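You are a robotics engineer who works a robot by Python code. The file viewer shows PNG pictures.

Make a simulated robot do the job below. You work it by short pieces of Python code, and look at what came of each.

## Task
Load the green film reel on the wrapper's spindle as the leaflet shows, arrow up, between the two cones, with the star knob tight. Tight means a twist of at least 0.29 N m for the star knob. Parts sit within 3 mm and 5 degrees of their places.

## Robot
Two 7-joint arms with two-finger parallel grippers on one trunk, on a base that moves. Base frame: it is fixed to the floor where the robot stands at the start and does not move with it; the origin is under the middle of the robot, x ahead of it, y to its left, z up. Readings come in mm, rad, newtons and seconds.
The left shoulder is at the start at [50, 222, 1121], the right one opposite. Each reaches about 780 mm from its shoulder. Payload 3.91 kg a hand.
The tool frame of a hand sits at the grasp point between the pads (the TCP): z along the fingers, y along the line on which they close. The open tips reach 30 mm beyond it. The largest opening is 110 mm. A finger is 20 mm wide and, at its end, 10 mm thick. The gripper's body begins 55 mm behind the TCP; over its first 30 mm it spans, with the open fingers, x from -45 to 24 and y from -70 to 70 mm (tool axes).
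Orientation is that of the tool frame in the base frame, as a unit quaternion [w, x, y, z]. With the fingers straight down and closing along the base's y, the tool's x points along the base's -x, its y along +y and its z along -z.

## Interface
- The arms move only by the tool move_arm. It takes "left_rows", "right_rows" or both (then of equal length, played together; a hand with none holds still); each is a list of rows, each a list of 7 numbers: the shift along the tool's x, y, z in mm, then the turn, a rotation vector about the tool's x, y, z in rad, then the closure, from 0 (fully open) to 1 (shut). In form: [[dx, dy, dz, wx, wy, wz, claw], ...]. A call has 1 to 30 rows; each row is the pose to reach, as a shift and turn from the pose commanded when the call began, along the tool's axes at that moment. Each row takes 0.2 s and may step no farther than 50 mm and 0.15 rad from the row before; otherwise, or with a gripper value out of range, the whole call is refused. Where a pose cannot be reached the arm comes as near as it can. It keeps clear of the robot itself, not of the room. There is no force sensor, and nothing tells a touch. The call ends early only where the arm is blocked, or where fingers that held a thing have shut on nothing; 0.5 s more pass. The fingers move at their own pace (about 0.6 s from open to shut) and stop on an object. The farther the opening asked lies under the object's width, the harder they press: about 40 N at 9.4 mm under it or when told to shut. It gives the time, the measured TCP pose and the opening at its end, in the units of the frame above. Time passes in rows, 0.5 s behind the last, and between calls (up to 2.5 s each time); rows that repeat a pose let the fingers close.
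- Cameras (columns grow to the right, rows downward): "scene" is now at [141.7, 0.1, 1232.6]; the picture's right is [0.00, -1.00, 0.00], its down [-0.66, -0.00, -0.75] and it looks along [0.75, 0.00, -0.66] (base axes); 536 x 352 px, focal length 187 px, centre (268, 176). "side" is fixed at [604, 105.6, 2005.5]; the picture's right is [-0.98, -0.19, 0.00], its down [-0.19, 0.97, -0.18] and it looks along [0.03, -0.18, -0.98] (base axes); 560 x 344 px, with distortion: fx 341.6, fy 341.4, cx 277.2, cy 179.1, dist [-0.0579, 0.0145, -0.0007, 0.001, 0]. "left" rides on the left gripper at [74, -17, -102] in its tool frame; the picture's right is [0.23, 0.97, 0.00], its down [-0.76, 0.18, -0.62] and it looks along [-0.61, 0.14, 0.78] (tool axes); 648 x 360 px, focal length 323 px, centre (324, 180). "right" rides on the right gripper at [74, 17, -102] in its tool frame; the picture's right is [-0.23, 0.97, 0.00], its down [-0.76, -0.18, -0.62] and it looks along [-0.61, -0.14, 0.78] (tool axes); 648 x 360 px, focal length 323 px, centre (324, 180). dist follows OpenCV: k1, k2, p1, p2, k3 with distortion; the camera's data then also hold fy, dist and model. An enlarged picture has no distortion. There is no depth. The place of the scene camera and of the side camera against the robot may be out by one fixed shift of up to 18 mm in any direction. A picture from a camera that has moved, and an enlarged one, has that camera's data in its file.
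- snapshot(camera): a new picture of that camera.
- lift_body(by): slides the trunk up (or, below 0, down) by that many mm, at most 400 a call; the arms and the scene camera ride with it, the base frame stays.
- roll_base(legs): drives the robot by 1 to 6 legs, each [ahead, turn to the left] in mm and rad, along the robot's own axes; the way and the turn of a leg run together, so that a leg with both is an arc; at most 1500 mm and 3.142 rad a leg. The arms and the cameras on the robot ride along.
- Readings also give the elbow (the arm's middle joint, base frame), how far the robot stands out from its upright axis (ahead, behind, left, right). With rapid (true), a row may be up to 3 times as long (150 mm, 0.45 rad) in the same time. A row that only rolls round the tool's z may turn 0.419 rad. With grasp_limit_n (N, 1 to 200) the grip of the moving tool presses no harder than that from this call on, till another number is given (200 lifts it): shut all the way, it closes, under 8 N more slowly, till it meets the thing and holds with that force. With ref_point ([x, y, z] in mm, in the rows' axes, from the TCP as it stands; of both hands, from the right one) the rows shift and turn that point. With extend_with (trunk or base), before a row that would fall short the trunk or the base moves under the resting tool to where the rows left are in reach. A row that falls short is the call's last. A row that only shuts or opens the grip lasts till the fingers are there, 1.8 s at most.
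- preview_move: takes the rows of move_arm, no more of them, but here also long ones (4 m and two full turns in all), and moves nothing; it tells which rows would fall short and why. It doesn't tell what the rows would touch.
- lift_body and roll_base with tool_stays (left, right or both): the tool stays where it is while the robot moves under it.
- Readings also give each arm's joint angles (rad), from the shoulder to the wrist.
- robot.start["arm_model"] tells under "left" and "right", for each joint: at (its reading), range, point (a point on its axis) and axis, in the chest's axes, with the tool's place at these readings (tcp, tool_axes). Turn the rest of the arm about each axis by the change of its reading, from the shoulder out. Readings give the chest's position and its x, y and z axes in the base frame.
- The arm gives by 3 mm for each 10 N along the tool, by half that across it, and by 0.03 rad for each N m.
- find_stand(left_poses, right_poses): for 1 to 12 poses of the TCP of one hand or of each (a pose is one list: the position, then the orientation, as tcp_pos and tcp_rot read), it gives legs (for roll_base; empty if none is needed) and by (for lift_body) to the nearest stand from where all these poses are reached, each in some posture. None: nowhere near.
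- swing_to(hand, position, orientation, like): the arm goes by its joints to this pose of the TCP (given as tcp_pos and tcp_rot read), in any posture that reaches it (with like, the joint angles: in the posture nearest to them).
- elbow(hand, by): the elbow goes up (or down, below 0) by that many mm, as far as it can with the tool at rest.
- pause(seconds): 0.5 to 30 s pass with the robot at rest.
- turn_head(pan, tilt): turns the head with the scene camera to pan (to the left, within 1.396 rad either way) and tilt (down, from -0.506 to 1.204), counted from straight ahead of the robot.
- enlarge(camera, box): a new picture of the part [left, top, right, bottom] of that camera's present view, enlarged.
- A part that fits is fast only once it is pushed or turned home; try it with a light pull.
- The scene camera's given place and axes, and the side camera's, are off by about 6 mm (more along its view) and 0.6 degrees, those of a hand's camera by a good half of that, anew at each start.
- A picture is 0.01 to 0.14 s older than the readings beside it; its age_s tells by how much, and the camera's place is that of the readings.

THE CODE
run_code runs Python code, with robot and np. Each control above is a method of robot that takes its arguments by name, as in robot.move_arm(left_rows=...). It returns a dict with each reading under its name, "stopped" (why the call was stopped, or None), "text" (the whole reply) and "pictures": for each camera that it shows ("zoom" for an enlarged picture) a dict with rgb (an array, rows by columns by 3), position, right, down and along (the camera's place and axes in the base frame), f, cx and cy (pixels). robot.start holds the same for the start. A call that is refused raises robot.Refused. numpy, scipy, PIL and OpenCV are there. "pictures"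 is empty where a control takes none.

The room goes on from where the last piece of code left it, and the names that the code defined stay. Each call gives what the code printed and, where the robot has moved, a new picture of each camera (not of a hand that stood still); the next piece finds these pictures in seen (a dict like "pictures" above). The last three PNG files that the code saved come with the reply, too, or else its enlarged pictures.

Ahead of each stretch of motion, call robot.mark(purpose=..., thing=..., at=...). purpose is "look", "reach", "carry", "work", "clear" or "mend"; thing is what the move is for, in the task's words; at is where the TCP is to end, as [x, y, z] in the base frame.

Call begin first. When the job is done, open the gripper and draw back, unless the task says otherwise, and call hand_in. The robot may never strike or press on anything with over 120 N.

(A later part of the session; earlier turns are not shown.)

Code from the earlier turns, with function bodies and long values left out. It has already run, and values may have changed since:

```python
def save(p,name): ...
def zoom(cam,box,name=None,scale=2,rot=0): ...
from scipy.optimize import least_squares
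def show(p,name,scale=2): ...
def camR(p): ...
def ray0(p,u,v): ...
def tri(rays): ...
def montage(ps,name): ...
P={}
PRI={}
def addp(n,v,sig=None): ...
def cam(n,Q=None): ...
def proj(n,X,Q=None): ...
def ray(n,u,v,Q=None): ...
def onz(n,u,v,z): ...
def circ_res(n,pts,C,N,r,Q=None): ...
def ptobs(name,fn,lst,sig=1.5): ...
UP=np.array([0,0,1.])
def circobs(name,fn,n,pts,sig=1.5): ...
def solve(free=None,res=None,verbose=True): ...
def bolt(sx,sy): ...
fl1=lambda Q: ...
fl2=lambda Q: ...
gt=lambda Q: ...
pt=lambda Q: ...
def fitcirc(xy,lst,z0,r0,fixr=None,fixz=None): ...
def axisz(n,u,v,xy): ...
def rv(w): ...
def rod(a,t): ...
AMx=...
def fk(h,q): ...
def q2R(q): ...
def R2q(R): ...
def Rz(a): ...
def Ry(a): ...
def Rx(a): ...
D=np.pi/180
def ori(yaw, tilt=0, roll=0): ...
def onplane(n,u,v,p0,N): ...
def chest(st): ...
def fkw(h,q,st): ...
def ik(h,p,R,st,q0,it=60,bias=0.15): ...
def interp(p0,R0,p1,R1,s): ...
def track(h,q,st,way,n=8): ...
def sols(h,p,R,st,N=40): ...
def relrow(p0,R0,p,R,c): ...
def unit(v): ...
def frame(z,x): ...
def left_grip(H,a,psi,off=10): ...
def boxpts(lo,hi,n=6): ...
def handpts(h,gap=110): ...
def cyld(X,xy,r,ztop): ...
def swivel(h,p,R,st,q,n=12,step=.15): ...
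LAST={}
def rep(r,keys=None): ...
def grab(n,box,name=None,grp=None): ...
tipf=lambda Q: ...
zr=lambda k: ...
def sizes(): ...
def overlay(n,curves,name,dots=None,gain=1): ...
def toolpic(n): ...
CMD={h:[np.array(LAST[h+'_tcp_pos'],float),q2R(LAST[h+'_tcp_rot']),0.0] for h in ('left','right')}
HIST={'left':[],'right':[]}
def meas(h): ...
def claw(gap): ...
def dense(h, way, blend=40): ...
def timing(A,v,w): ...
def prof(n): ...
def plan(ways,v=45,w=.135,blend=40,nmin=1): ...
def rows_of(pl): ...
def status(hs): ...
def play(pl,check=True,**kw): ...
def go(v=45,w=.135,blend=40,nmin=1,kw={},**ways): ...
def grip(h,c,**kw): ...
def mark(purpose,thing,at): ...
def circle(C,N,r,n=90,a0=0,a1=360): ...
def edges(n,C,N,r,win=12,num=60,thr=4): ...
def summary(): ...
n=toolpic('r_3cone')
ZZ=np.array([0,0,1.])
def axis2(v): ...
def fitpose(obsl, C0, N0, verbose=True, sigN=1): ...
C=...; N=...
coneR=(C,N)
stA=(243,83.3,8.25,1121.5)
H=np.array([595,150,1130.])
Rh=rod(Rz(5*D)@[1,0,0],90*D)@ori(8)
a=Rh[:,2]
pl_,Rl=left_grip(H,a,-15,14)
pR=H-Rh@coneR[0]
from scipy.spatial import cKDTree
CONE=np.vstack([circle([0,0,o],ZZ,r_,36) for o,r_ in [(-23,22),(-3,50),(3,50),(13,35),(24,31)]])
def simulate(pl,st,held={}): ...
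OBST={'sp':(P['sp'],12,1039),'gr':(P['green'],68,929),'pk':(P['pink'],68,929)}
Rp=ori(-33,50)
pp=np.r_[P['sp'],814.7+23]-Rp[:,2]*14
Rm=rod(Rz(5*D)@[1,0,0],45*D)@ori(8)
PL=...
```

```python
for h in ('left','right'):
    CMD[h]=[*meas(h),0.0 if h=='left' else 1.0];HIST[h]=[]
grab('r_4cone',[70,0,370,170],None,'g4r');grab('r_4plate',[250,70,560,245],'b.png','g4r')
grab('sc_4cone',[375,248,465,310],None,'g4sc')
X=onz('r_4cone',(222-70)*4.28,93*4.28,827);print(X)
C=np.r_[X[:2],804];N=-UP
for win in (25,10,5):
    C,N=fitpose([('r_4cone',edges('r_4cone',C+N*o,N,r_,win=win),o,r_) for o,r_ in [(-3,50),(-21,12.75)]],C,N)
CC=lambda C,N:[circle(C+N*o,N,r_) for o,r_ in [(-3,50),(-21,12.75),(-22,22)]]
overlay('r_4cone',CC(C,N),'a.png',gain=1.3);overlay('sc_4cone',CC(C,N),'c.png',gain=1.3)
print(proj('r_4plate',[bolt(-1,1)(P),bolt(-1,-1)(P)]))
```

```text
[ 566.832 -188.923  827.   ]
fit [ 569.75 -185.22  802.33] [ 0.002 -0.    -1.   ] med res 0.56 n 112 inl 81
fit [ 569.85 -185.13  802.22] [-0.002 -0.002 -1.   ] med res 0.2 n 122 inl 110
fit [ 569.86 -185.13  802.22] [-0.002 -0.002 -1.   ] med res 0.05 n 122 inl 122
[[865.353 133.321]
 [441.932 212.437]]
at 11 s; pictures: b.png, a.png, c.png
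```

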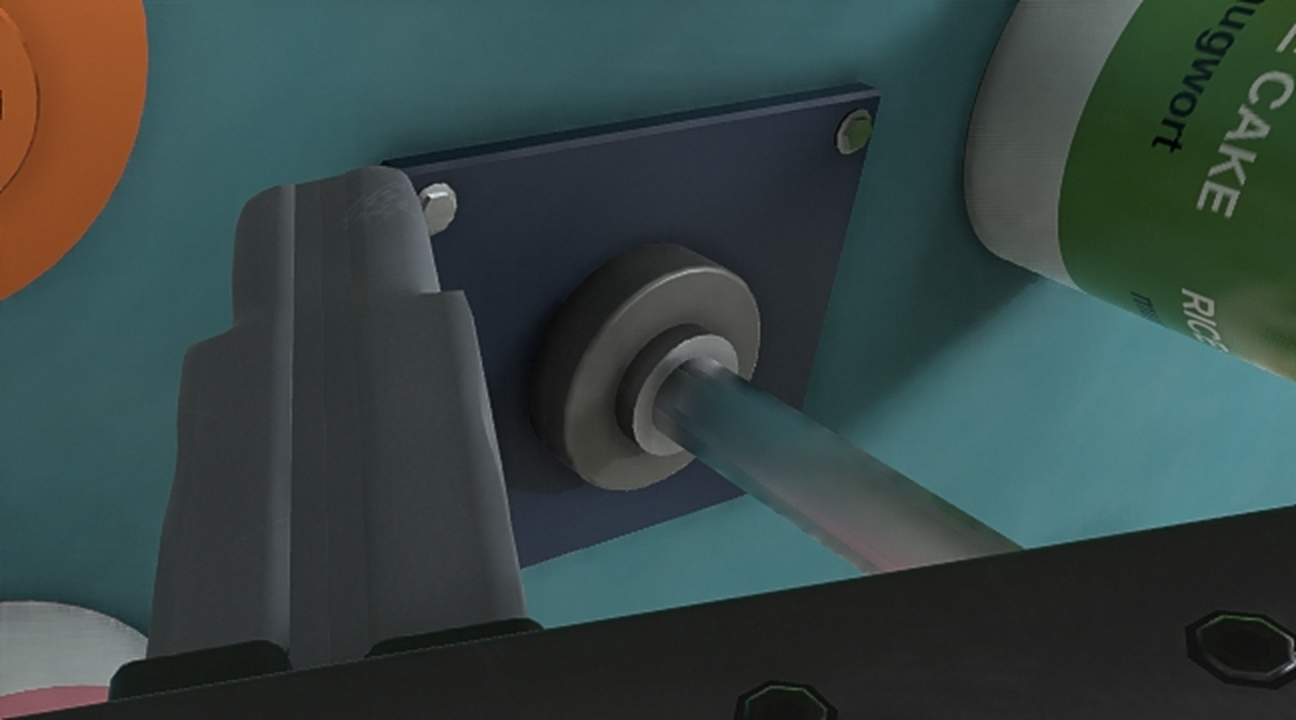

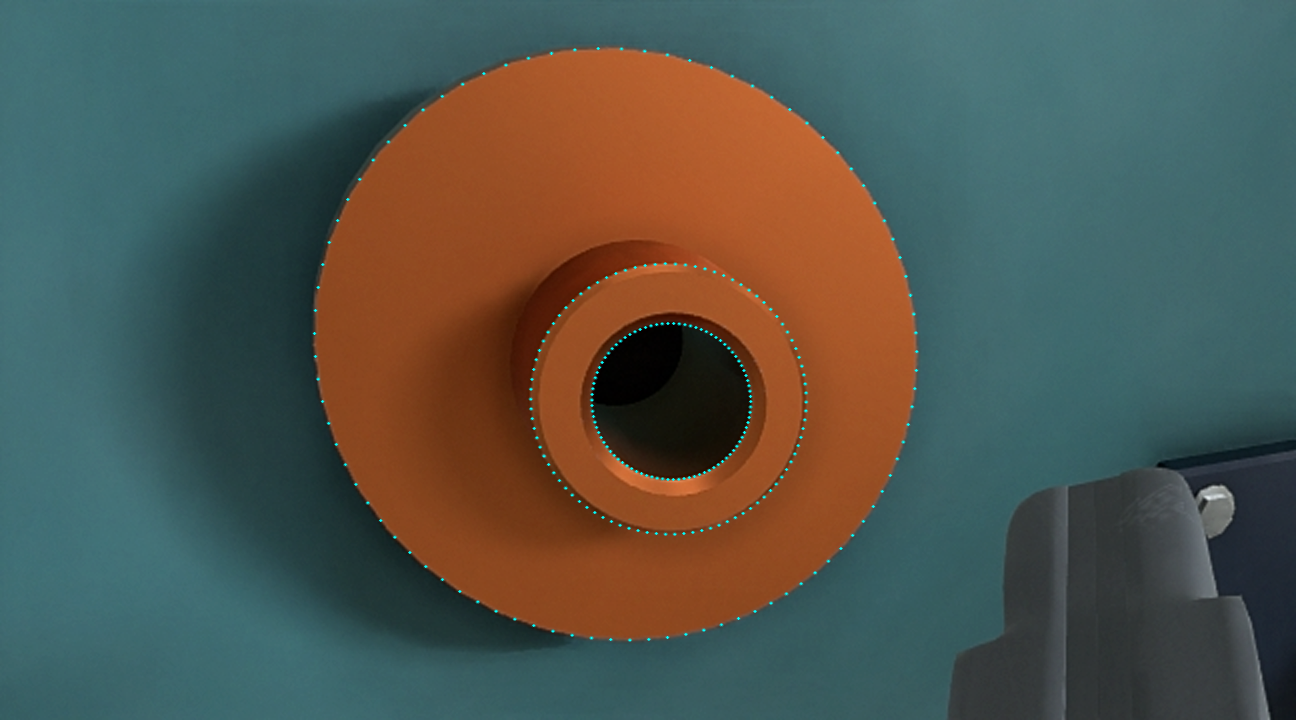

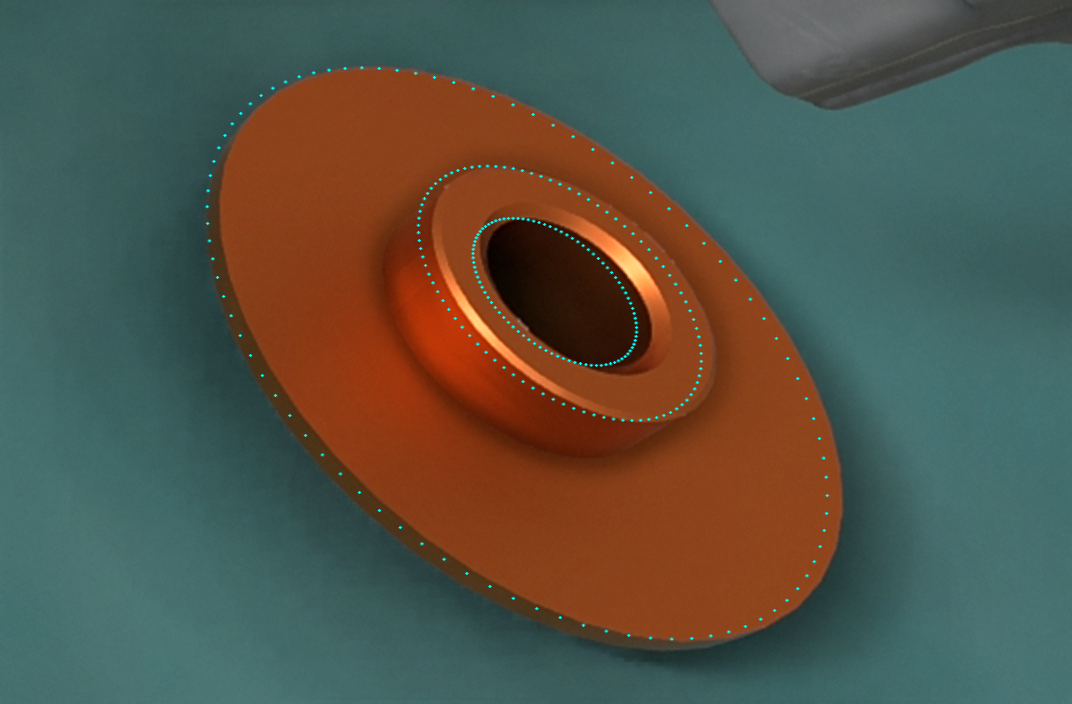

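```python
addp('c1b',C[:2]);fl1b=lambda Q:(np.r_[Q['c1b'],Q['zfl']],UP,Q['rfl'][0])
circobs('fl1b_r',fl1b,'r_4cone',edges('r_4cone',C-3*N,N,50,win=5)[::6])
circobs('fl1b_sc',fl1b,'sc_4cone',[(219,205),(378,67),(842,500),(690,640)])
ptobs('b4',bolt(-1,1),[('r_4plate',860,130)]);ptobs('b4b',bolt(-1,-1),[('r_4plate',441,209)])
PRI['rfl']=(np.array([50.]),np.array([.1]))
solve(verbose=False);summary();print(P['c1b'],P['g4r'],P['g4sc'])
c1=P['c1b'];zg=P['zfl'][0]+30.6
mark('mend','lower cone',np.r_[c1,zg])
PL=plan(dict(right=[(np.r_[c1,895],ori(8),claw(72)),(np.r_[c1,zg],None,None)]),v=30,w=.11,blend=25)
simulate(PL,stA)
r=play(PL)
grab('r_5cone',[130,0,530,220]);n=toolpic('r_5cone')
def cone_in_right(n,C=np.array([0,0,34.]),N=ZZ):
    for win in (18,8,5):
        C,N=fitpose([(n,edges(n,C+N*o,N,r_,win=win),o,r_) for o,r_ in [(-3,50),(-21,12.75)]],C,N,verbose=win==5)
    return C,N
C,N=cone_in_right(n)
```

```text
cam_scene [-2.516  1.414 -9.806 -0.013 -0.011  0.004]; cam_side [ 8.664  5.221 -2.619 -0.001  0.006 -0.002]; cam_left [ 0.924 -1.271  7.385  0.002  0.009  0.004]; cam_right [-3.337  0.716 -3.164  0.003  0.002  0.005]; sp [709.5   1.7]; ztip [1038.5]; c1 [ 537.4 -345.1]; c2 [ 932.2 -423.2]; zhub [826.1]; zfl [806.4]; rfl [49.9]; zreel [928.4]; green [683.1 217.6]; rreel [68.2]; knob [1037.6 -232.2  806.2]; {}
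[ 569.989 -185.38 ] [ 0.019 -0.319  0.684  0.001 -0.001 -0.   ] [ 0.196  0.176 -0.102  0.001 -0.     0.   ]
0  right e0 m0.23 sp155 gr304 pk97 tab133 elb[ 343. -424. 1162.] hands 286
1  right e0 m0.21 sp152 gr295 pk96 tab121 elb[ 351. -424. 1156.] hands 284
2  right e0 m0.18 sp147 gr285 pk94 tab108 elb[ 363. -424. 1145.] hands 280
3  right e0 m0.16 sp144 gr277 pk90 tab97 elb[ 377. -423. 1131.] hands 279
4  right e0 m0.14 sp141 gr270 pk85 tab88 elb[ 392. -420. 1113.] hands 271
5  right e0 m0.15 sp139 gr266 pk74 tab62 elb[ 401. -417. 1098.] hands 266
6  right e0 m0.17 sp139 gr266 pk72 tab39 elb[ 403. -415. 1090.] hands 273
7  right e0 m0.19 sp139 gr266 pk72 tab27 elb[ 404. -415. 1086.] hands 277
{'left': array([ 2.076,  0.574, -1.352,  1.77 , -0.897,  1.653, -1.238]), 'right': array([ 0.598,  1.453, -0.953,  2.326,  1.254, -1.386,  0.873])}
t 13.0 rows 8 stopped None chest [242.7, 83.4, 1122.6]
right tcp [ 568.7 -184.7  838.2] err [-1.3  0.7  1.2] mrad [-2. -2.  5.] gap 71.6 q [0.592, 1.452, -0.944, 2.327, 1.253, -1.388, 0.869] elbow [403.0, -414.4, 1086.0]
fit [ 0.69  0.1  34.62] [0.004 0.002 1.   ] med res 0.45 n 113 inl 111
at 13 s; pictures: scene, right, side, 115_zoom.png
```

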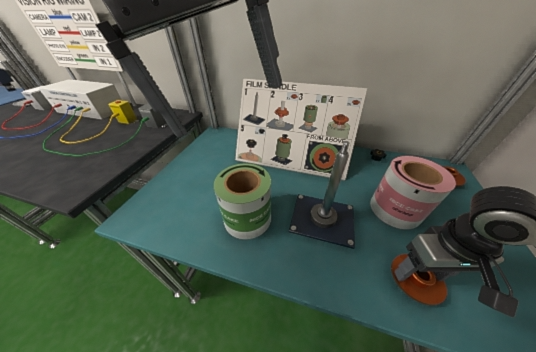

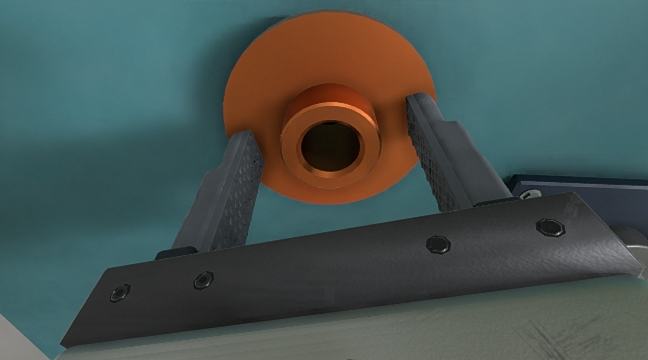

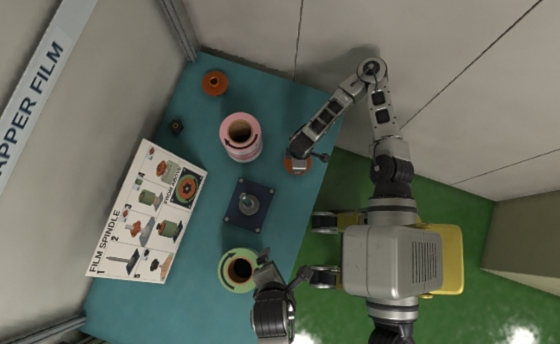

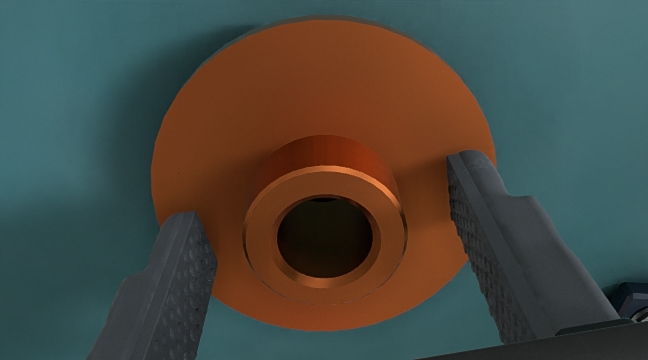

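```python
r=play({'right':[(CMD['right'][0]-[0,0,1],CMD['right'][1],1.0)]*4},check=False)
grab('r_6cone',[130,0,530,220]);cone_in_right(toolpic('r_6cone'))
r=go(right=[(CMD['right'][0]+[0,0,25],None,None)],v=20)
grab('r_7cone',[130,0,530,220]);coneR=cone_in_right(toolpic('r_7cone'))
```

```text
t 13.9 rows 4 stopped None chest [242.7, 83.5, 1122.5]
right tcp [ 568.5 -184.5  838.4] err [-1.5  0.9  2.4] mrad [ 0. -2.  3.] gap 42.7 q [0.592, 1.452, -0.944, 2.327, 1.255, -1.389, 0.869] elbow [403.0, -414.4, 1086.0]
fit [ 0.36 -0.14 34.69] [0.002 0.    1.   ] med res 0.46 n 112 inl 111
t 15.0 rows 3 stopped None chest [243.2, 83.1, 1122.4]
right tcp [ 568.3 -186.1  860.6] err [-1.7 -0.7 -0.4] mrad [ 0. -2.  3.] gap 42.7 q [0.63, 1.48, -0.902, 2.356, 1.325, -1.435, 0.867] elbow [401.5, -416.4, 1098.6]
fit [ 0.37 -0.14 34.7 ] [ 0.002 -0.001  1.   ] med res 0.51 n 112 inl 112
at 15 s; pictures: scene, right, side, 118_zoom.png, 121_zoom.png
```

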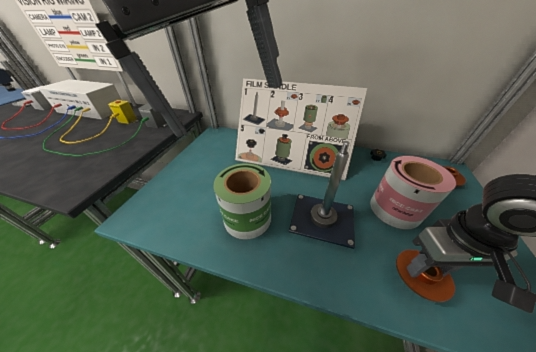

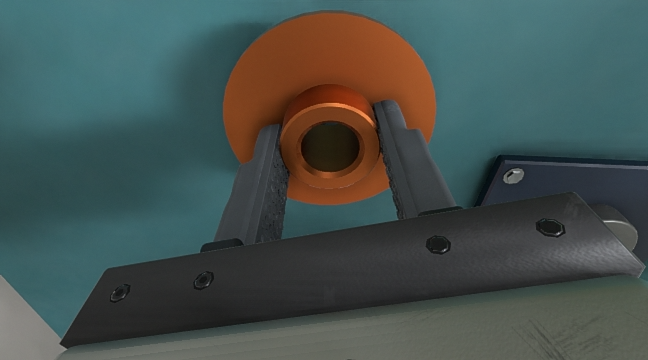

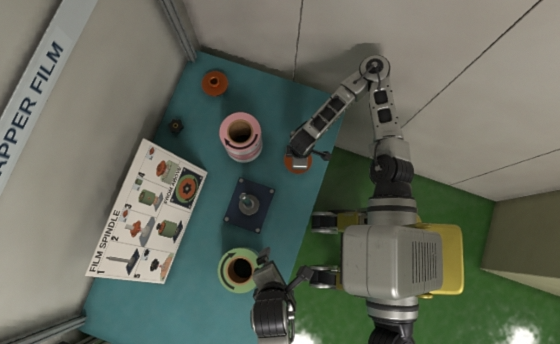

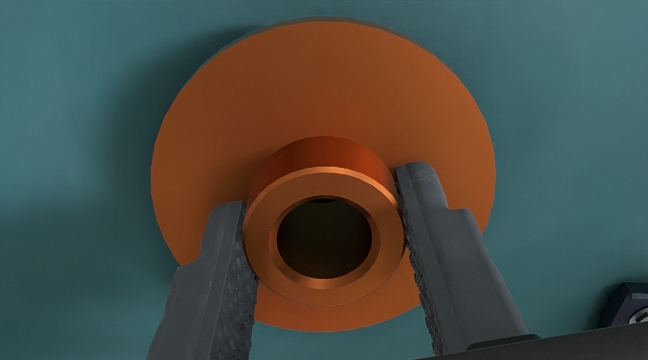

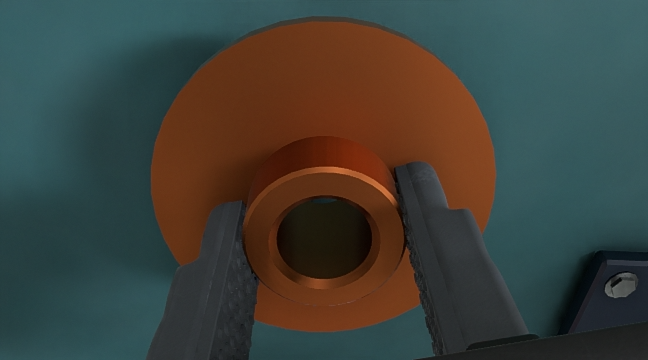

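```python
pR=H-Rh@coneR[0]
pre=pl_-Rl[:,2]*70
lm=interp(CMD['left'][0],CMD['left'][1],pre,Rl,.45)
mark('carry','lower cone',pR)
PL=plan(dict(right=[([578,-70,920],Rm,None)],left=[(*lm,None)]),v=30,w=.10)
simulate(PL,stA,{'right':CONE+coneR[0]})
r=play(PL)
grab('r_8cone',[130,0,530,220]);coneR=cone_in_right(toolpic('r_8cone'))
```

```text
0  left e0 m0.35 sp195 gr223 pk394 tab356 elb[ 465.  488. 1247.] right e0 m0.16 sp136 gr263 pk72 tab24 elb[ 401. -417. 1096.] hands 272
1  left e0 m0.37 sp196 gr223 pk395 tab356 elb[ 463.  491. 1246.] right e0 m0.17 sp131 gr256 pk73 tab28 elb[ 399. -417. 1099.] hands 279
2  left e0 m0.39 sp198 gr224 pk397 tab356 elb[ 460.  496. 1244.] right e0 m0.17 sp125 gr249 pk74 tab33 elb[ 398. -418. 1102.] hands 288
3  left e0 m0.42 sp200 gr224 pk399 tab356 elb[ 457.  500. 1243.] right e0 m0.18 sp119 gr243 pk75 tab38 elb[ 396. -418. 1104.] hands 282
4  left e0 m0.44 sp202 gr225 pk401 tab356 elb[ 453.  504. 1241.] right e0 m0.20 sp114 gr234 pk77 tab44 elb[ 396. -419. 1105.] hands 278
5  left e0 m0.47 sp204 gr225 pk403 tab356 elb[ 450.  508. 1239.] right e0 m0.21 sp107 gr219 pk76 tab51 elb[ 395. -419. 1105.] hands 275
6  left e0 m0.49 sp206 gr226 pk405 tab356 elb[ 447.  512. 1238.] right e0 m0.22 sp98 gr205 pk76 tab58 elb[ 396. -418. 1104.] hands 273
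7  left e0 m0.52 sp208 gr227 pk408 tab356 elb[ 444.  516. 1236.] right e0 m0.23 sp89 gr191 pk75 tab66 elb[ 397. -418. 1102.] hands 270
8  left e0 m0.54 sp209 gr227 pk410 tab356 elb[ 441.  519. 1235.] right e0 m0.24 sp83 gr181 pk75 tab73 elb[ 399. -417. 1099.] hands 265
9  left e0 m0.55 sp210 gr228 pk411 tab356 elb[ 439.  521. 1234.] right e0 m0.24 sp80 gr175 pk75 tab76 elb[ 400. -417. 1097.] hands 262
{'left': array([ 2.049,  0.725, -1.334,  1.876, -0.891,  1.461, -0.901]), 'right': array([ 0.61 ,  1.49 , -0.847,  2.27 ,  2.018, -0.915,  0.505])}
t 17.5 rows 10 stopped None chest [243.2, 83.1, 1122.5]
right tcp [576.5 -70.  918.7] err [-1.5  0.  -1.3] mrad [-6. -1.  3.] gap 42.7 q [0.593, 1.484, -0.829, 2.269, 2.007, -0.923, 0.511] elbow [400.0, -415.7, 1095.8]
left tcp [ 572.5  193.6 1187.2] err [ 0.3 -0.6  0.1] mrad [4. 2. 4.] gap 109.9 q [2.032, 0.716, -1.316, 1.869, -0.906, 1.473, -0.89] elbow [442.5, 519.8, 1233.8]
fit [ 0.33 -0.13 34.79] [0.001 0.001 1.   ] med res 0.7 n 112 inl 111
at 17 s; pictures: scene, right, left, side, 125_zoom.png
```

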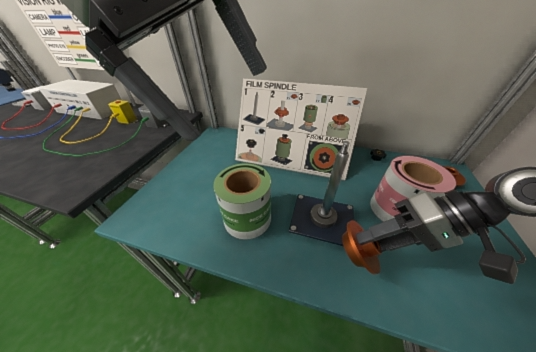

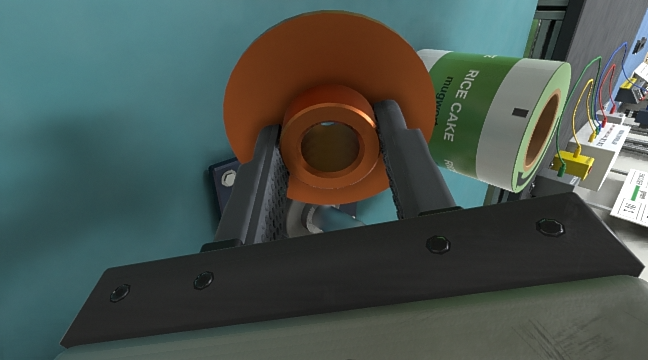

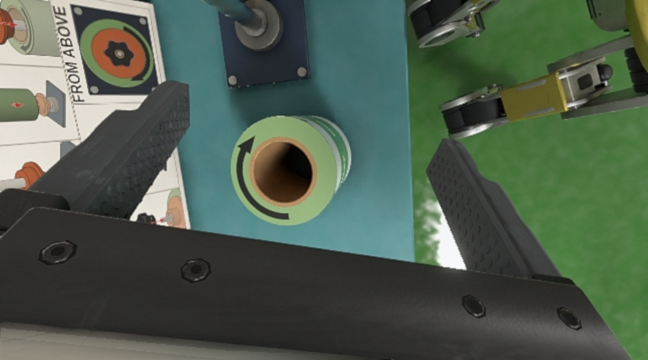

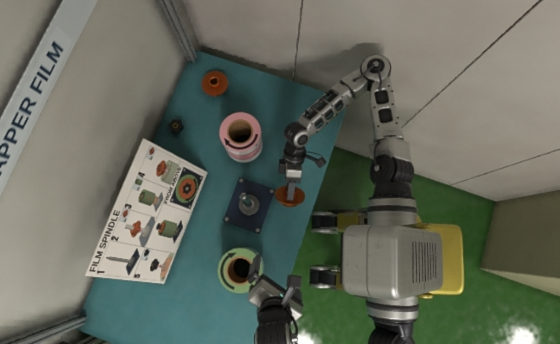

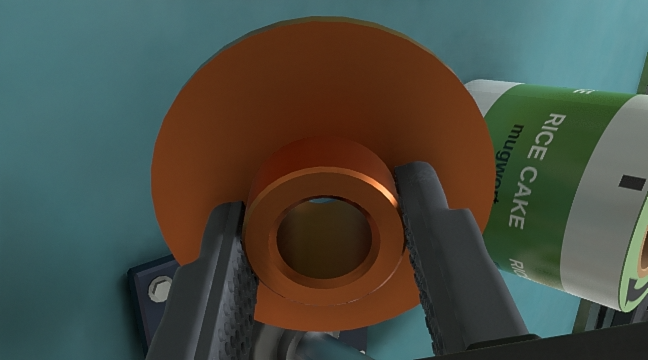

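```python
grab('l_8legs',[390,0,648,150],'a.png','g8l');grab('l_8plate',[90,0,490,230],'b.png','g8l')
PL=plan(dict(right=[(pR,Rh,None)],left=[(pre,Rl,None)]),v=33,w=.10)
simulate(PL,stA,{'right':CONE+coneR[0]})
r=play(PL)
grab('r_9cone',[130,0,530,220]);coneR=cone_in_right(toolpic('r_9cone'))
grab('l_9cone',[130,0,530,220],None,'g9l');n=toolpic('l_9cone')
Cw=CMD['right'][0]+Rh@coneR[0];Nw=Rh@coneR[1]
Cl=Rl.T@(Cw-CMD['left'][0]);Nl=Rl.T@Nw;print(Cl,Nl)
CC2=lambda C,N:[circle(C+N*o,N,r_) for o,r_ in [(-3,50),(3,50),(-22,22),(24,31)]]
overlay(n,CC2(Cl,Nl),'c.png',gain=1.4)
```

```text
0  left e0 m0.55 sp211 gr228 pk412 tab357 elb[ 440.  522. 1230.] right e0 m0.24 sp77 gr168 pk77 tab86 elb[ 402. -416. 1094.] hands 254
1  left e0 m0.57 sp213 gr229 pk414 tab357 elb[ 437.  526. 1229.] right e0 m0.24 sp71 gr152 pk82 tab104 elb[ 408. -414. 1087.] hands 238
2  left e0 m0.60 sp216 gr230 pk417 tab358 elb[ 433.  530. 1227.] right e0 m0.23 sp67 gr134 pk92 tab127 elb[ 418. -409. 1077.] hands 219
3  left e0 m0.58 sp218 gr231 pk420 tab358 elb[ 429.  534. 1226.] right e0 m0.23 sp68 gr121 pk105 tab149 elb[ 429. -403. 1066.] hands 200
4  left e0 m0.56 sp221 gr232 pk423 tab359 elb[ 424.  537. 1224.] right e0 m0.23 sp60 gr113 pk120 tab173 elb[ 441. -395. 1054.] hands 169
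5  left e0 m0.55 sp224 gr233 pk426 tab360 elb[ 420.  541. 1223.] right e0 m0.24 sp50 gr110 pk137 tab196 elb[ 456. -385. 1043.] hands 140
6  left e0 m0.53 sp227 gr234 pk429 tab361 elb[ 416.  545. 1222.] right e0 m0.24 sp44 gr114 pk150 tab220 elb[ 471. -373. 1032.] hands 111
7  left e0 m0.51 sp230 gr235 pk432 tab363 elb[ 411.  548. 1220.] right e0 m0.25 sp48 gr121 pk149 tab239 elb[ 488. -358. 1023.] hands 84
8  left e0 m0.49 sp233 gr236 pk436 tab364 elb[ 407.  551. 1219.] right e0 m0.27 sp45 gr133 pk144 tab256 elb[ 505. -342. 1015.] hands 60
9  left e0 m0.47 sp235 gr237 pk438 tab365 elb[ 403.  554. 1218.] right e0 m0.28 sp45 gr147 pk138 tab270 elb[ 518. -327. 1010.] hands 42
10  left e0 m0.47 sp237 gr238 pk440 tab366 elb[ 402.  555. 1218.] right e0 m0.29 sp47 gr156 pk135 tab277 elb[ 525. -319. 1008.] hands 33
{'left': array([ 2.053,  0.903, -1.341,  2.047, -0.965,  1.205, -0.432]), 'right': array([ 0.916,  0.862, -0.774,  2.222,  2.104, -0.57 ,  0.882])}
t 20.2 rows 11 stopped None chest [243.3, 83.3, 1122.3]
right tcp [ 597.8  115.3 1128.6] err [-0.6 -0.2 -1.6] mrad [-4.  1.  0.] gap 42.7 q [0.932, 0.873, -0.796, 2.224, 2.119, -0.56, 0.874] elbow [525.1, -319.8, 1011.3]
left tcp [ 574.3  201.1 1192.5] err [ 0.6 -1.2  0.3] mrad [ 4.  1. -3.] gap 109.9 q [2.07, 0.897, -1.36, 2.04, -0.962, 1.201, -0.436] elbow [400.0, 553.6, 1224.3]
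fit [ 0.26 -0.19 34.78] [-0.001 -0.     1.   ] med res 0.8 n 108 inl 104
[-0.108 -0.095 84.007] [-0.766 -0.001 -0.643]
at 20 s; pictures: scene, right, left, side, a.png, b.png, c.png
```

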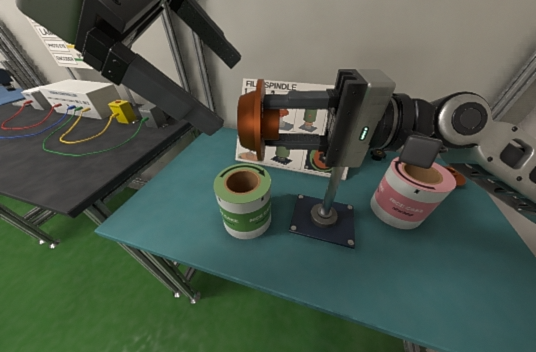

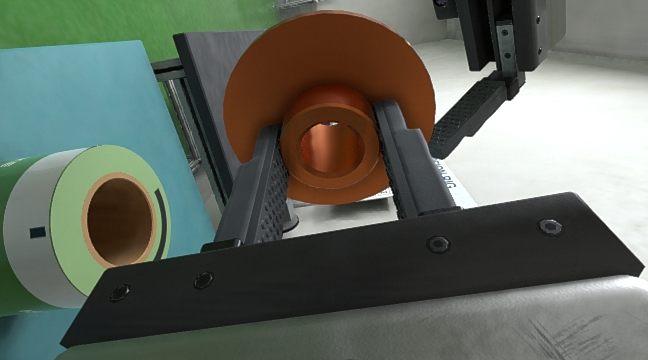

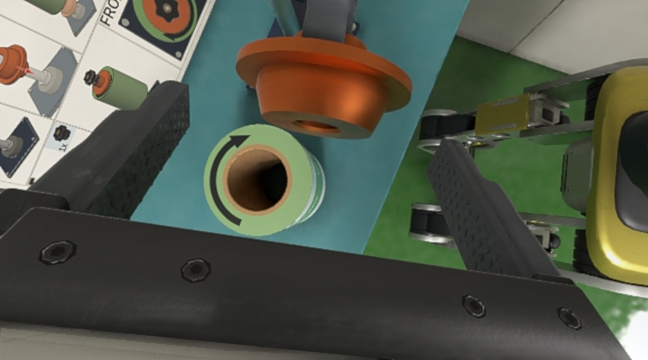

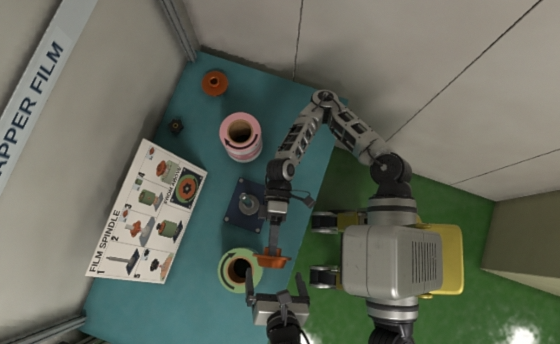

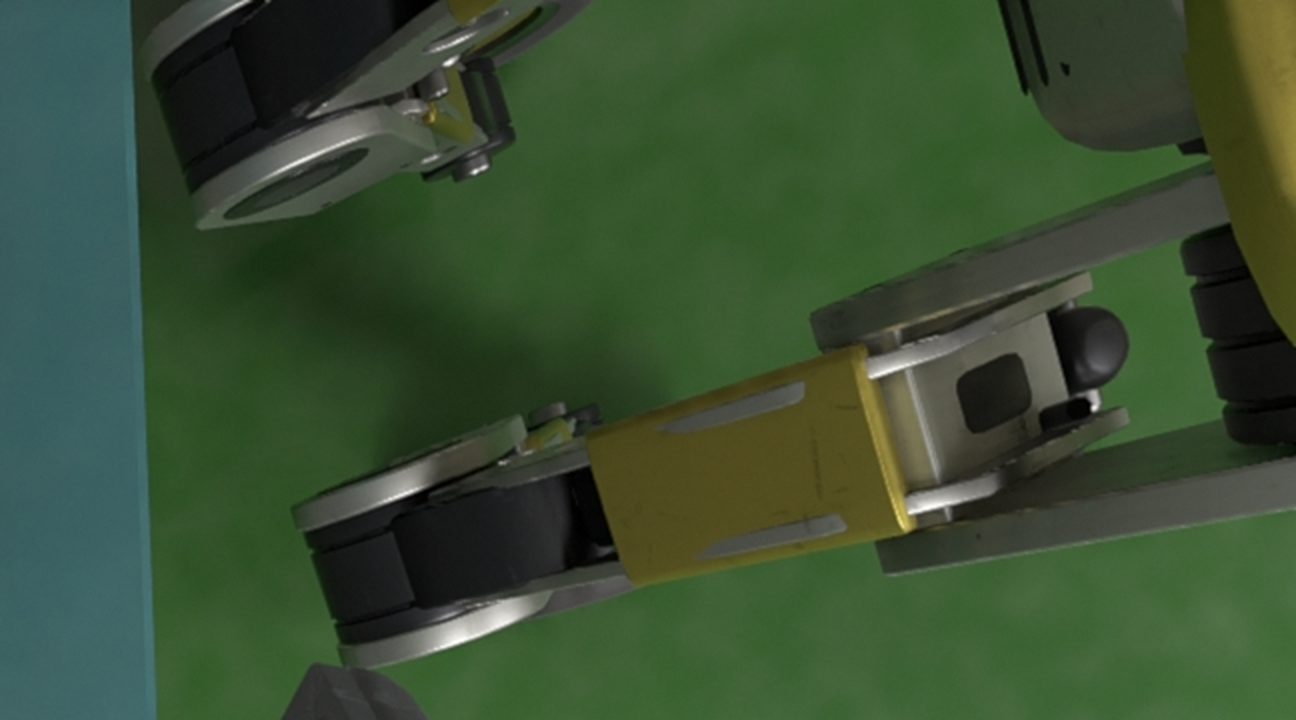

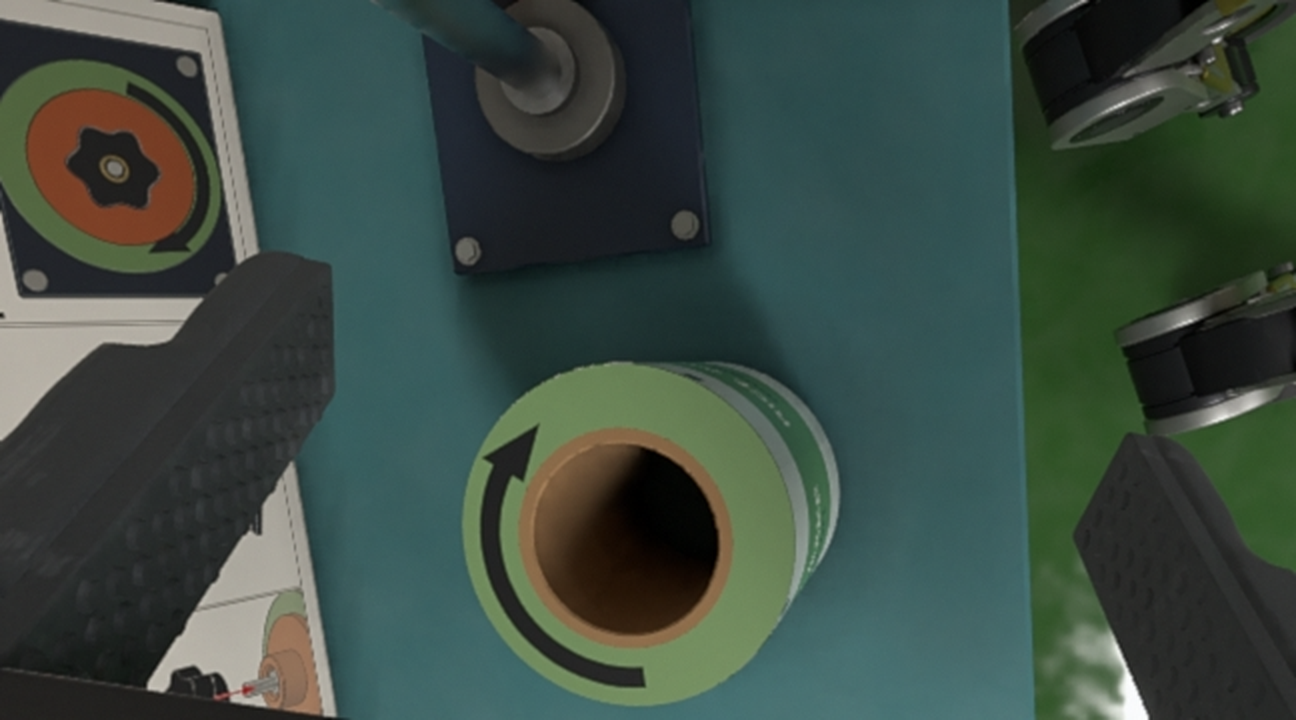

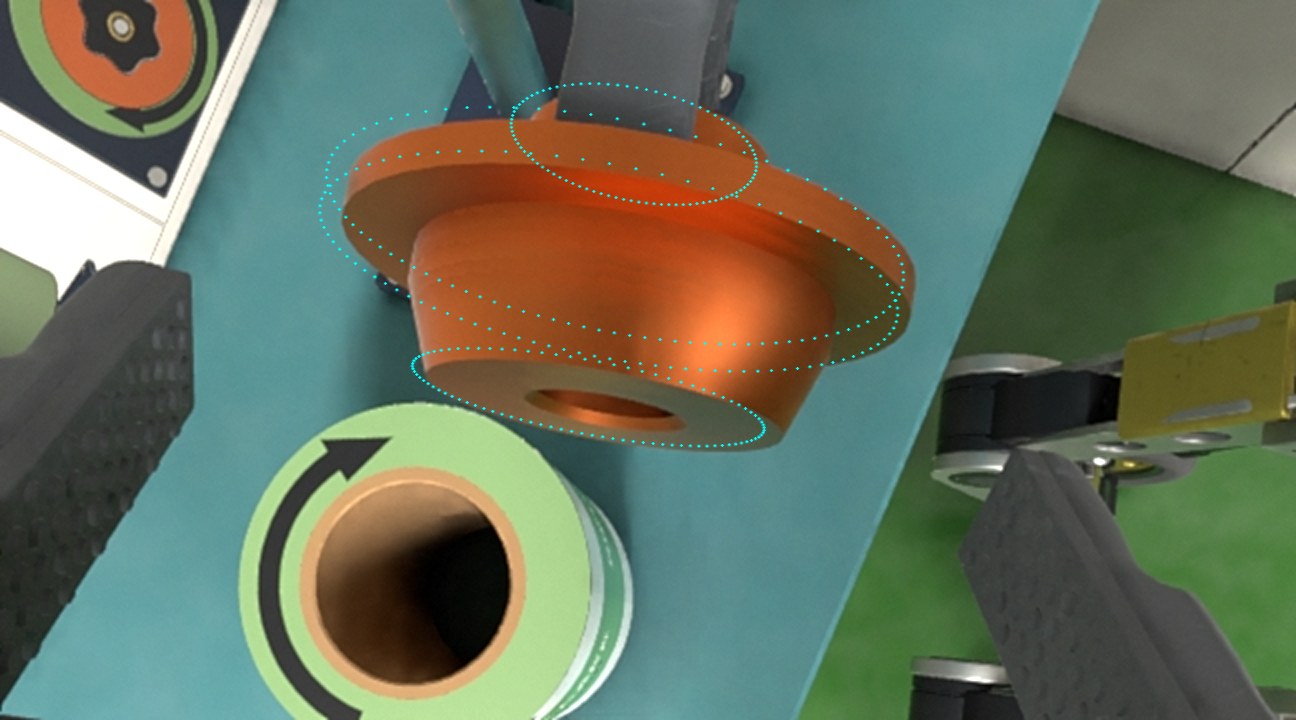

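```python
ptobs('b8',bolt(-1,1),[('l_8plate',683,224)]);ptobs('b8b',bolt(1,1),[('l_8plate',465,250)]);ptobs('ga8',zr('ga1'),[('l_8plate',539,424)]);ptobs('ga8b',zr('ga2'),[('l_8plate',646,687)])
solve(verbose=False);summary();print(P['g8l'])
def vis(n,pts,C,N,r,near=True,lim=0.15):
    # keep edge points on the near half of a circle
    if not len(pts): return pts
    X=circle(C,N,r,360);o=cam(n)[0];d=unit((o-C)-N*((o-C)@N));k=((X-C)@d/r>lim) if near else ((X-C)@d/r<-lim)
    i=cKDTree(proj(n,X)).query(pts)[1];return pts[k[i]]
man=[(n,np.array([(352,170),(400,134),(500,119),(700,143),(850,199),(912,262)]),-3,50),
     (n,np.array([(343,215),(400,177),(505,164),(380,272),(870,353),(908,322)]),3,50),
     (n,np.array([(424,375),(520,360),(783,435),(725,451)]),24,31.5)]
C,N=fitpose(man,Cl,Nl)
for win in (6,4):
    ob=[(n,vis(n,edges(n,C+N*o,N,r_,win=win,num=120),C+N*o,N,r_),o,r_) for o,r_ in [(-3,50),(3,50)]]+man[1:2]
    C,N=fitpose(ob,C,N)
overlay(n,[circle(C+N*o,N,r_) for o,r_ in [(-3,50),(3,50),(-22,22),(23,32)]],'a.png',gain=1.4)
coneL=(C,N)
grab('l_9body',[400,40,648,320],'b.png','g9l');grab('sc_9cone',[190,60,350,180],'c.png','g9sc')
```

```text
cam_scene [-2.325  1.332 -9.951 -0.013 -0.011  0.004]; cam_side [ 9.016  5.152 -2.481 -0.001  0.006 -0.002]; cam_left [ 0.961 -1.303  7.232  0.001  0.009  0.004]; cam_right [-3.336  0.784 -3.348  0.003  0.002  0.005]; sp [709.3   1.5]; ztip [1038.7]; c1 [ 537.3 -345.1]; c2 [ 932.  -423.3]; zhub [826.4]; zfl [806.7]; rfl [49.9]; zreel [928.8]; green [683.  217.4]; rreel [68.2]; knob [1037.4 -232.3  806.6]; {}
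[ 0.223  0.269  0.018  0.001 -0.    -0.   ]
fit [-1.17  3.09 86.66] [-0.77   0.011 -0.637] med res 0.82 n 18 inl 14
fit [-1.18  3.07 86.41] [-0.772  0.004 -0.635] med res 0.35 n 118 inl 116
fit [-1.19  3.08 86.39] [-0.772  0.005 -0.636] med res 0.42 n 118 inl 117
at 20 s; pictures: a.png, b.png, c.png
```

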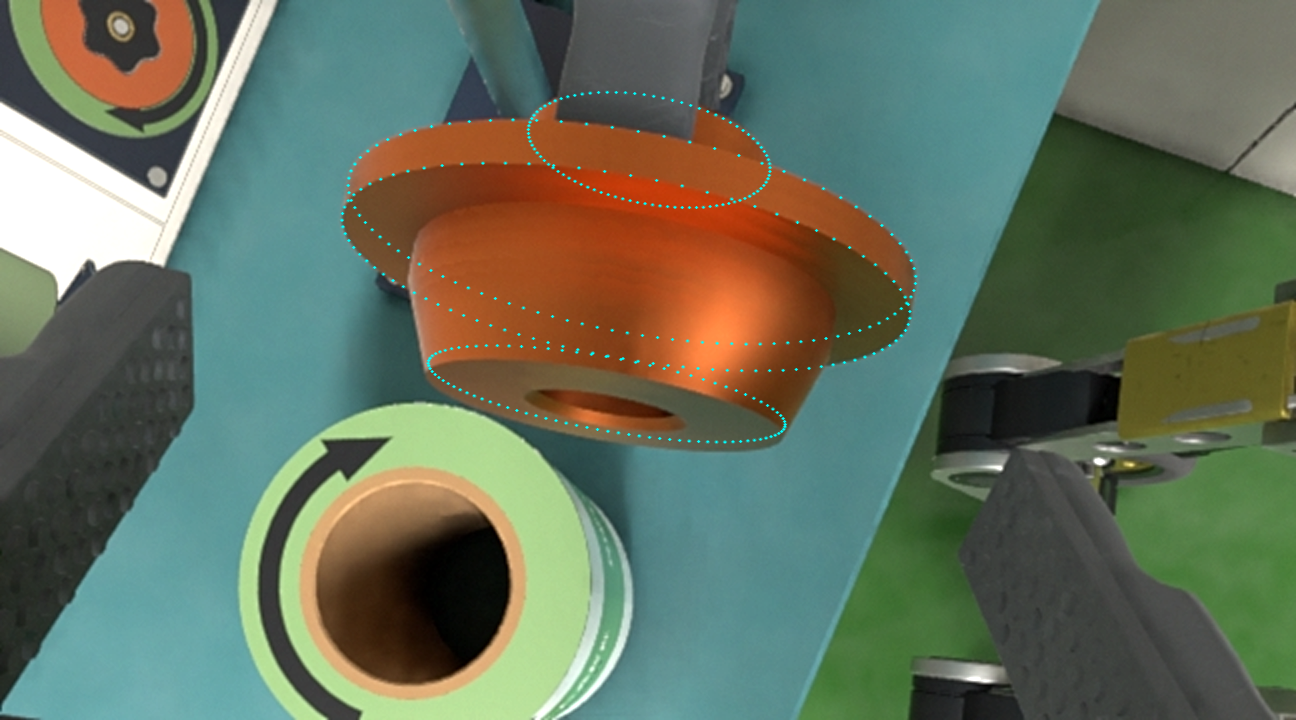

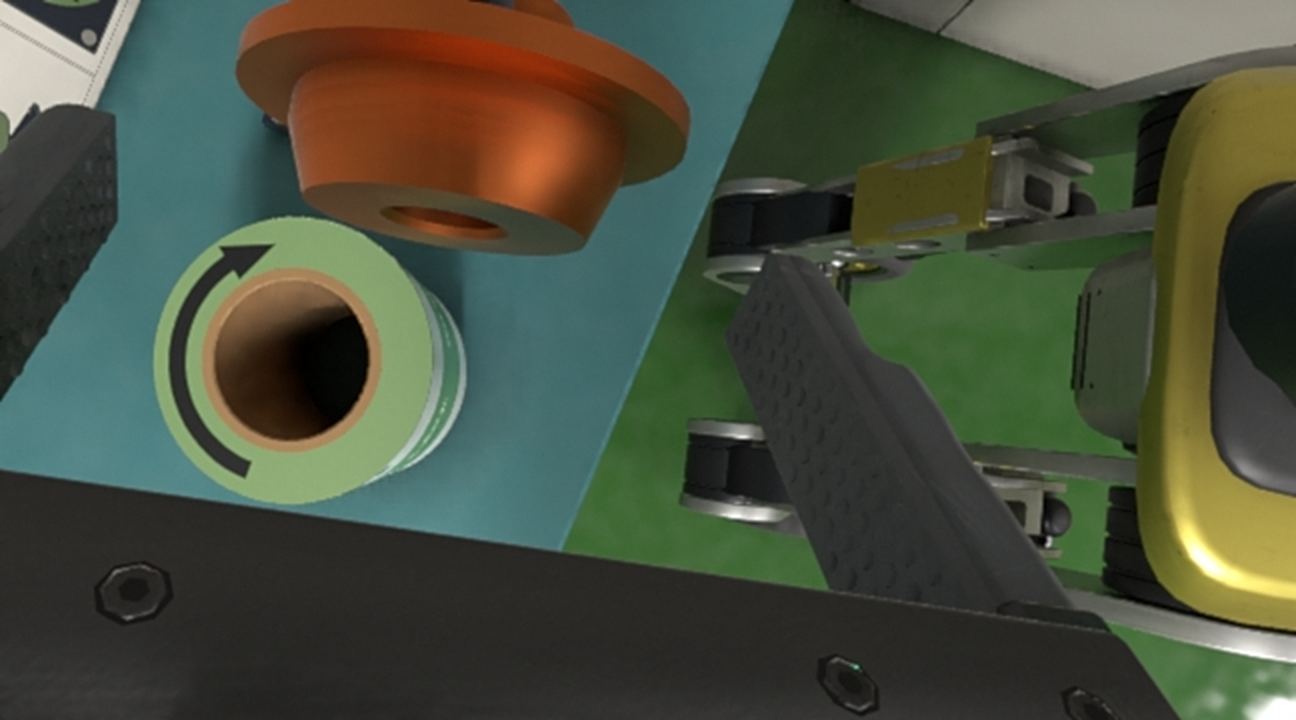

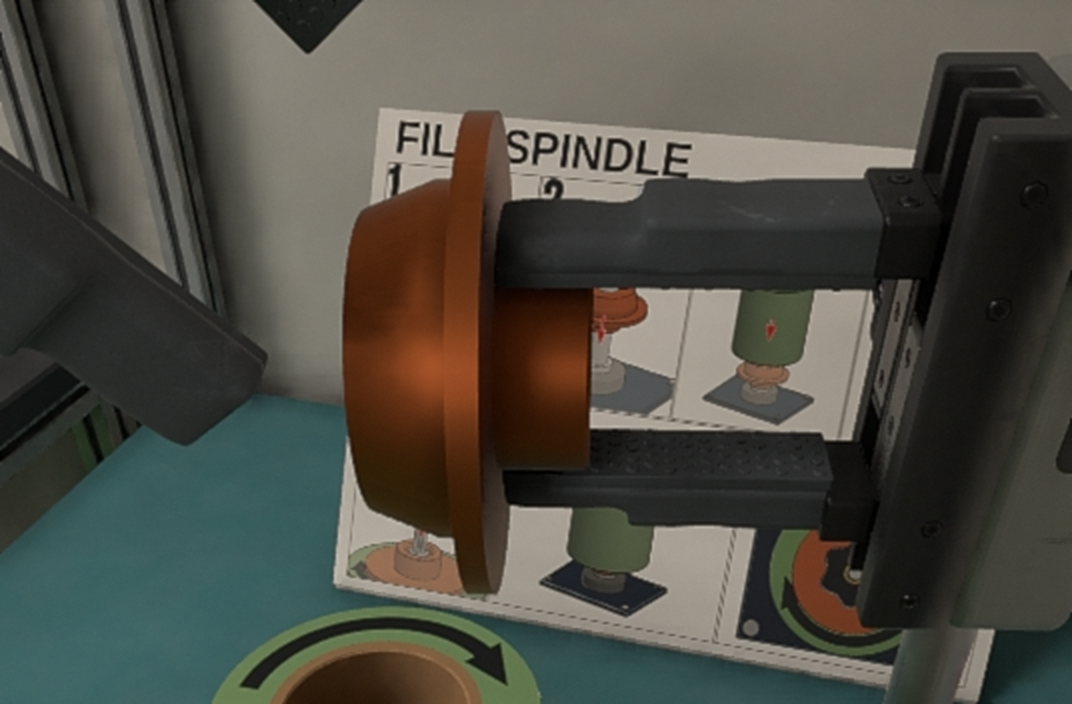

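```python
tgt=CMD['left'][0]+Rl@(coneL[0]-[0,0,13])
mark('reach','lower cone',tgt)
r=go(left=[(tgt-Rl[:,2]*45,None,None),(tgt,None,None)],v=25,blend=15)
def cone_in_left(n,C,N,wins=(20,10,5)):
    for win in wins:
        ob=[(n,vis(n,edges(n,C+N*o,N,r_,win=win,num=120,thr=2.5),C+N*o,N,r_,lim=l),o,r_) for o,r_,l in [(-3,50,.3),(3,50,.3),(-22,22,.1),(25,31.5,.2)]]
        C,N=fitpose(ob,C,N,verbose=win==wins[-1])
    return C,N
CC2=lambda C,N:[circle(C+N*o,N,r_) for o,r_ in [(-3,50),(3,50),(-22,22),(25,31.5)]]
grab('l_10cone',[110,30,550,275],None,'g10l');n=toolpic('l_10cone')
C,N=cone_in_left(n,np.array([0,0,13.]),coneL[1]);overlay(n,CC2(C,N),'a.png',gain=1.4)
```

```text
t 21.6 rows 5 stopped None chest [243.3, 83.3, 1122.3]
left tcp [ 590.2  157.  1135.7] err [ 0.7 -0.3 -0.6] mrad [ 7.  1. -2.] gap 109.9 q [1.981, 0.785, -1.45, 2.108, -1.15, 1.031, -0.33] elbow [436.1, 533.5, 1216.9]
fit [ 0.9  -0.4  11.86] [-0.77   0.006 -0.638] med res 0.54 n 188 inl 184
at 22 s; pictures: scene, left, side, a.png
```

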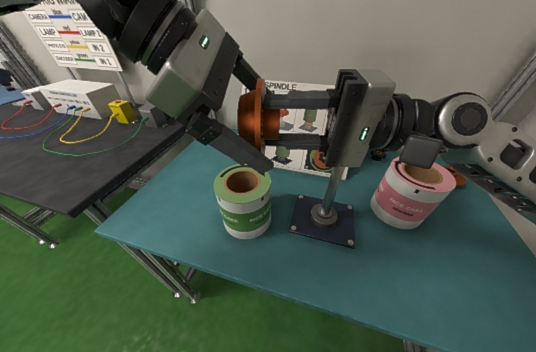

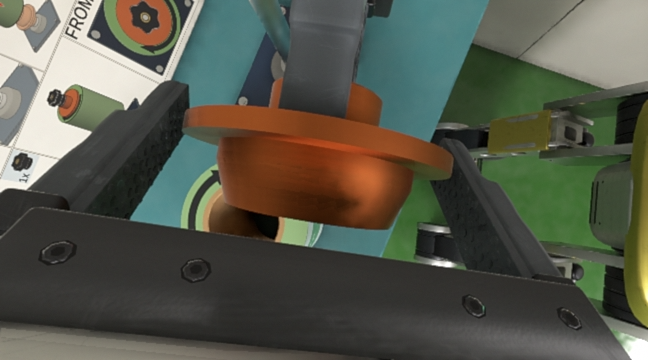

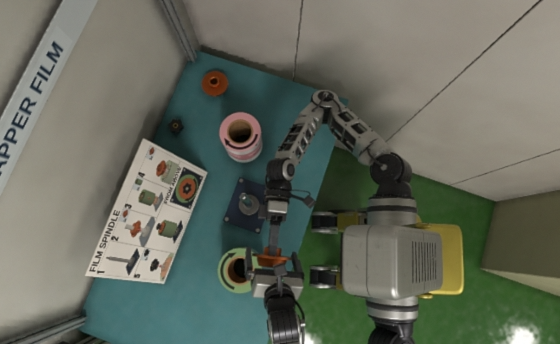

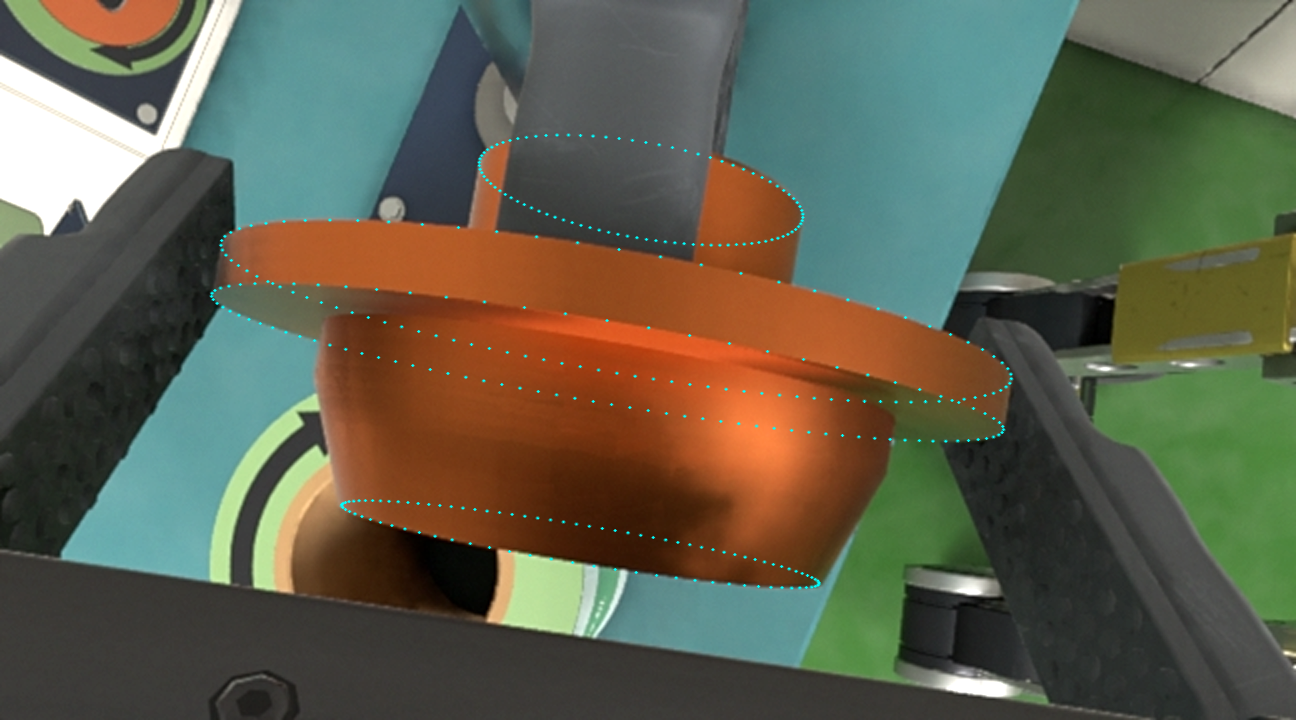

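```python
r=grip('left',1.0)
assert 95<LAST['left_finger_gap']<101
mark('clear','lower cone',CMD['right'][0]-Rh[:,2]*45)
r=grip('right',claw(58))
r=go(right=[(CMD['right'][0]-Rh[:,2]*45,None,None)],v=28)
grab('l_11cone',[110,30,550,275],None,'g11l');n=toolpic('l_11cone')
coneL=cone_in_left(n,C,N);overlay(n,CC2(*coneL),'a.png',gain=1.4);print(LAST['left_finger_gap'])
```

```text
t 22.6 rows 1 stopped None chest [243.2, 83.3, 1122.3]
left tcp [ 590.1  157.3 1135.5] err [ 0.6  0.  -0.8] mrad [ 0. -1. -5.] gap 99.4 q [1.977, 0.791, -1.449, 2.112, -1.154, 1.026, -0.33] elbow [432.9, 535.8, 1211.6]
t 23.2 rows 1 stopped None chest [243.2, 83.3, 1122.3]
right tcp [ 597.7  114.9 1129.1] err [-0.7 -0.6 -1.1] mrad [-4.  1.  0.] gap 57.7 q [0.93, 0.873, -0.792, 2.224, 2.121, -0.56, 0.873] elbow [522.2, -322.7, 1011.8]
t 24.3 rows 4 stopped None chest [243.2, 83.2, 1122.3]
right tcp [ 602.2   71.7 1130.6] err [-0.1  1.1  0.4] mrad [-2.  3. -1.] gap 57.7 q [0.782, 0.979, -0.609, 2.227, 2.297, -0.67, 0.728] elbow [491.2, -348.3, 1009.1]
fit [ 1.14 -0.06 11.93] [-0.768  0.004 -0.64 ] med res 0.64 n 206 inl 200
99.4
at 24 s; pictures: scene, right, left, side, a.png
```

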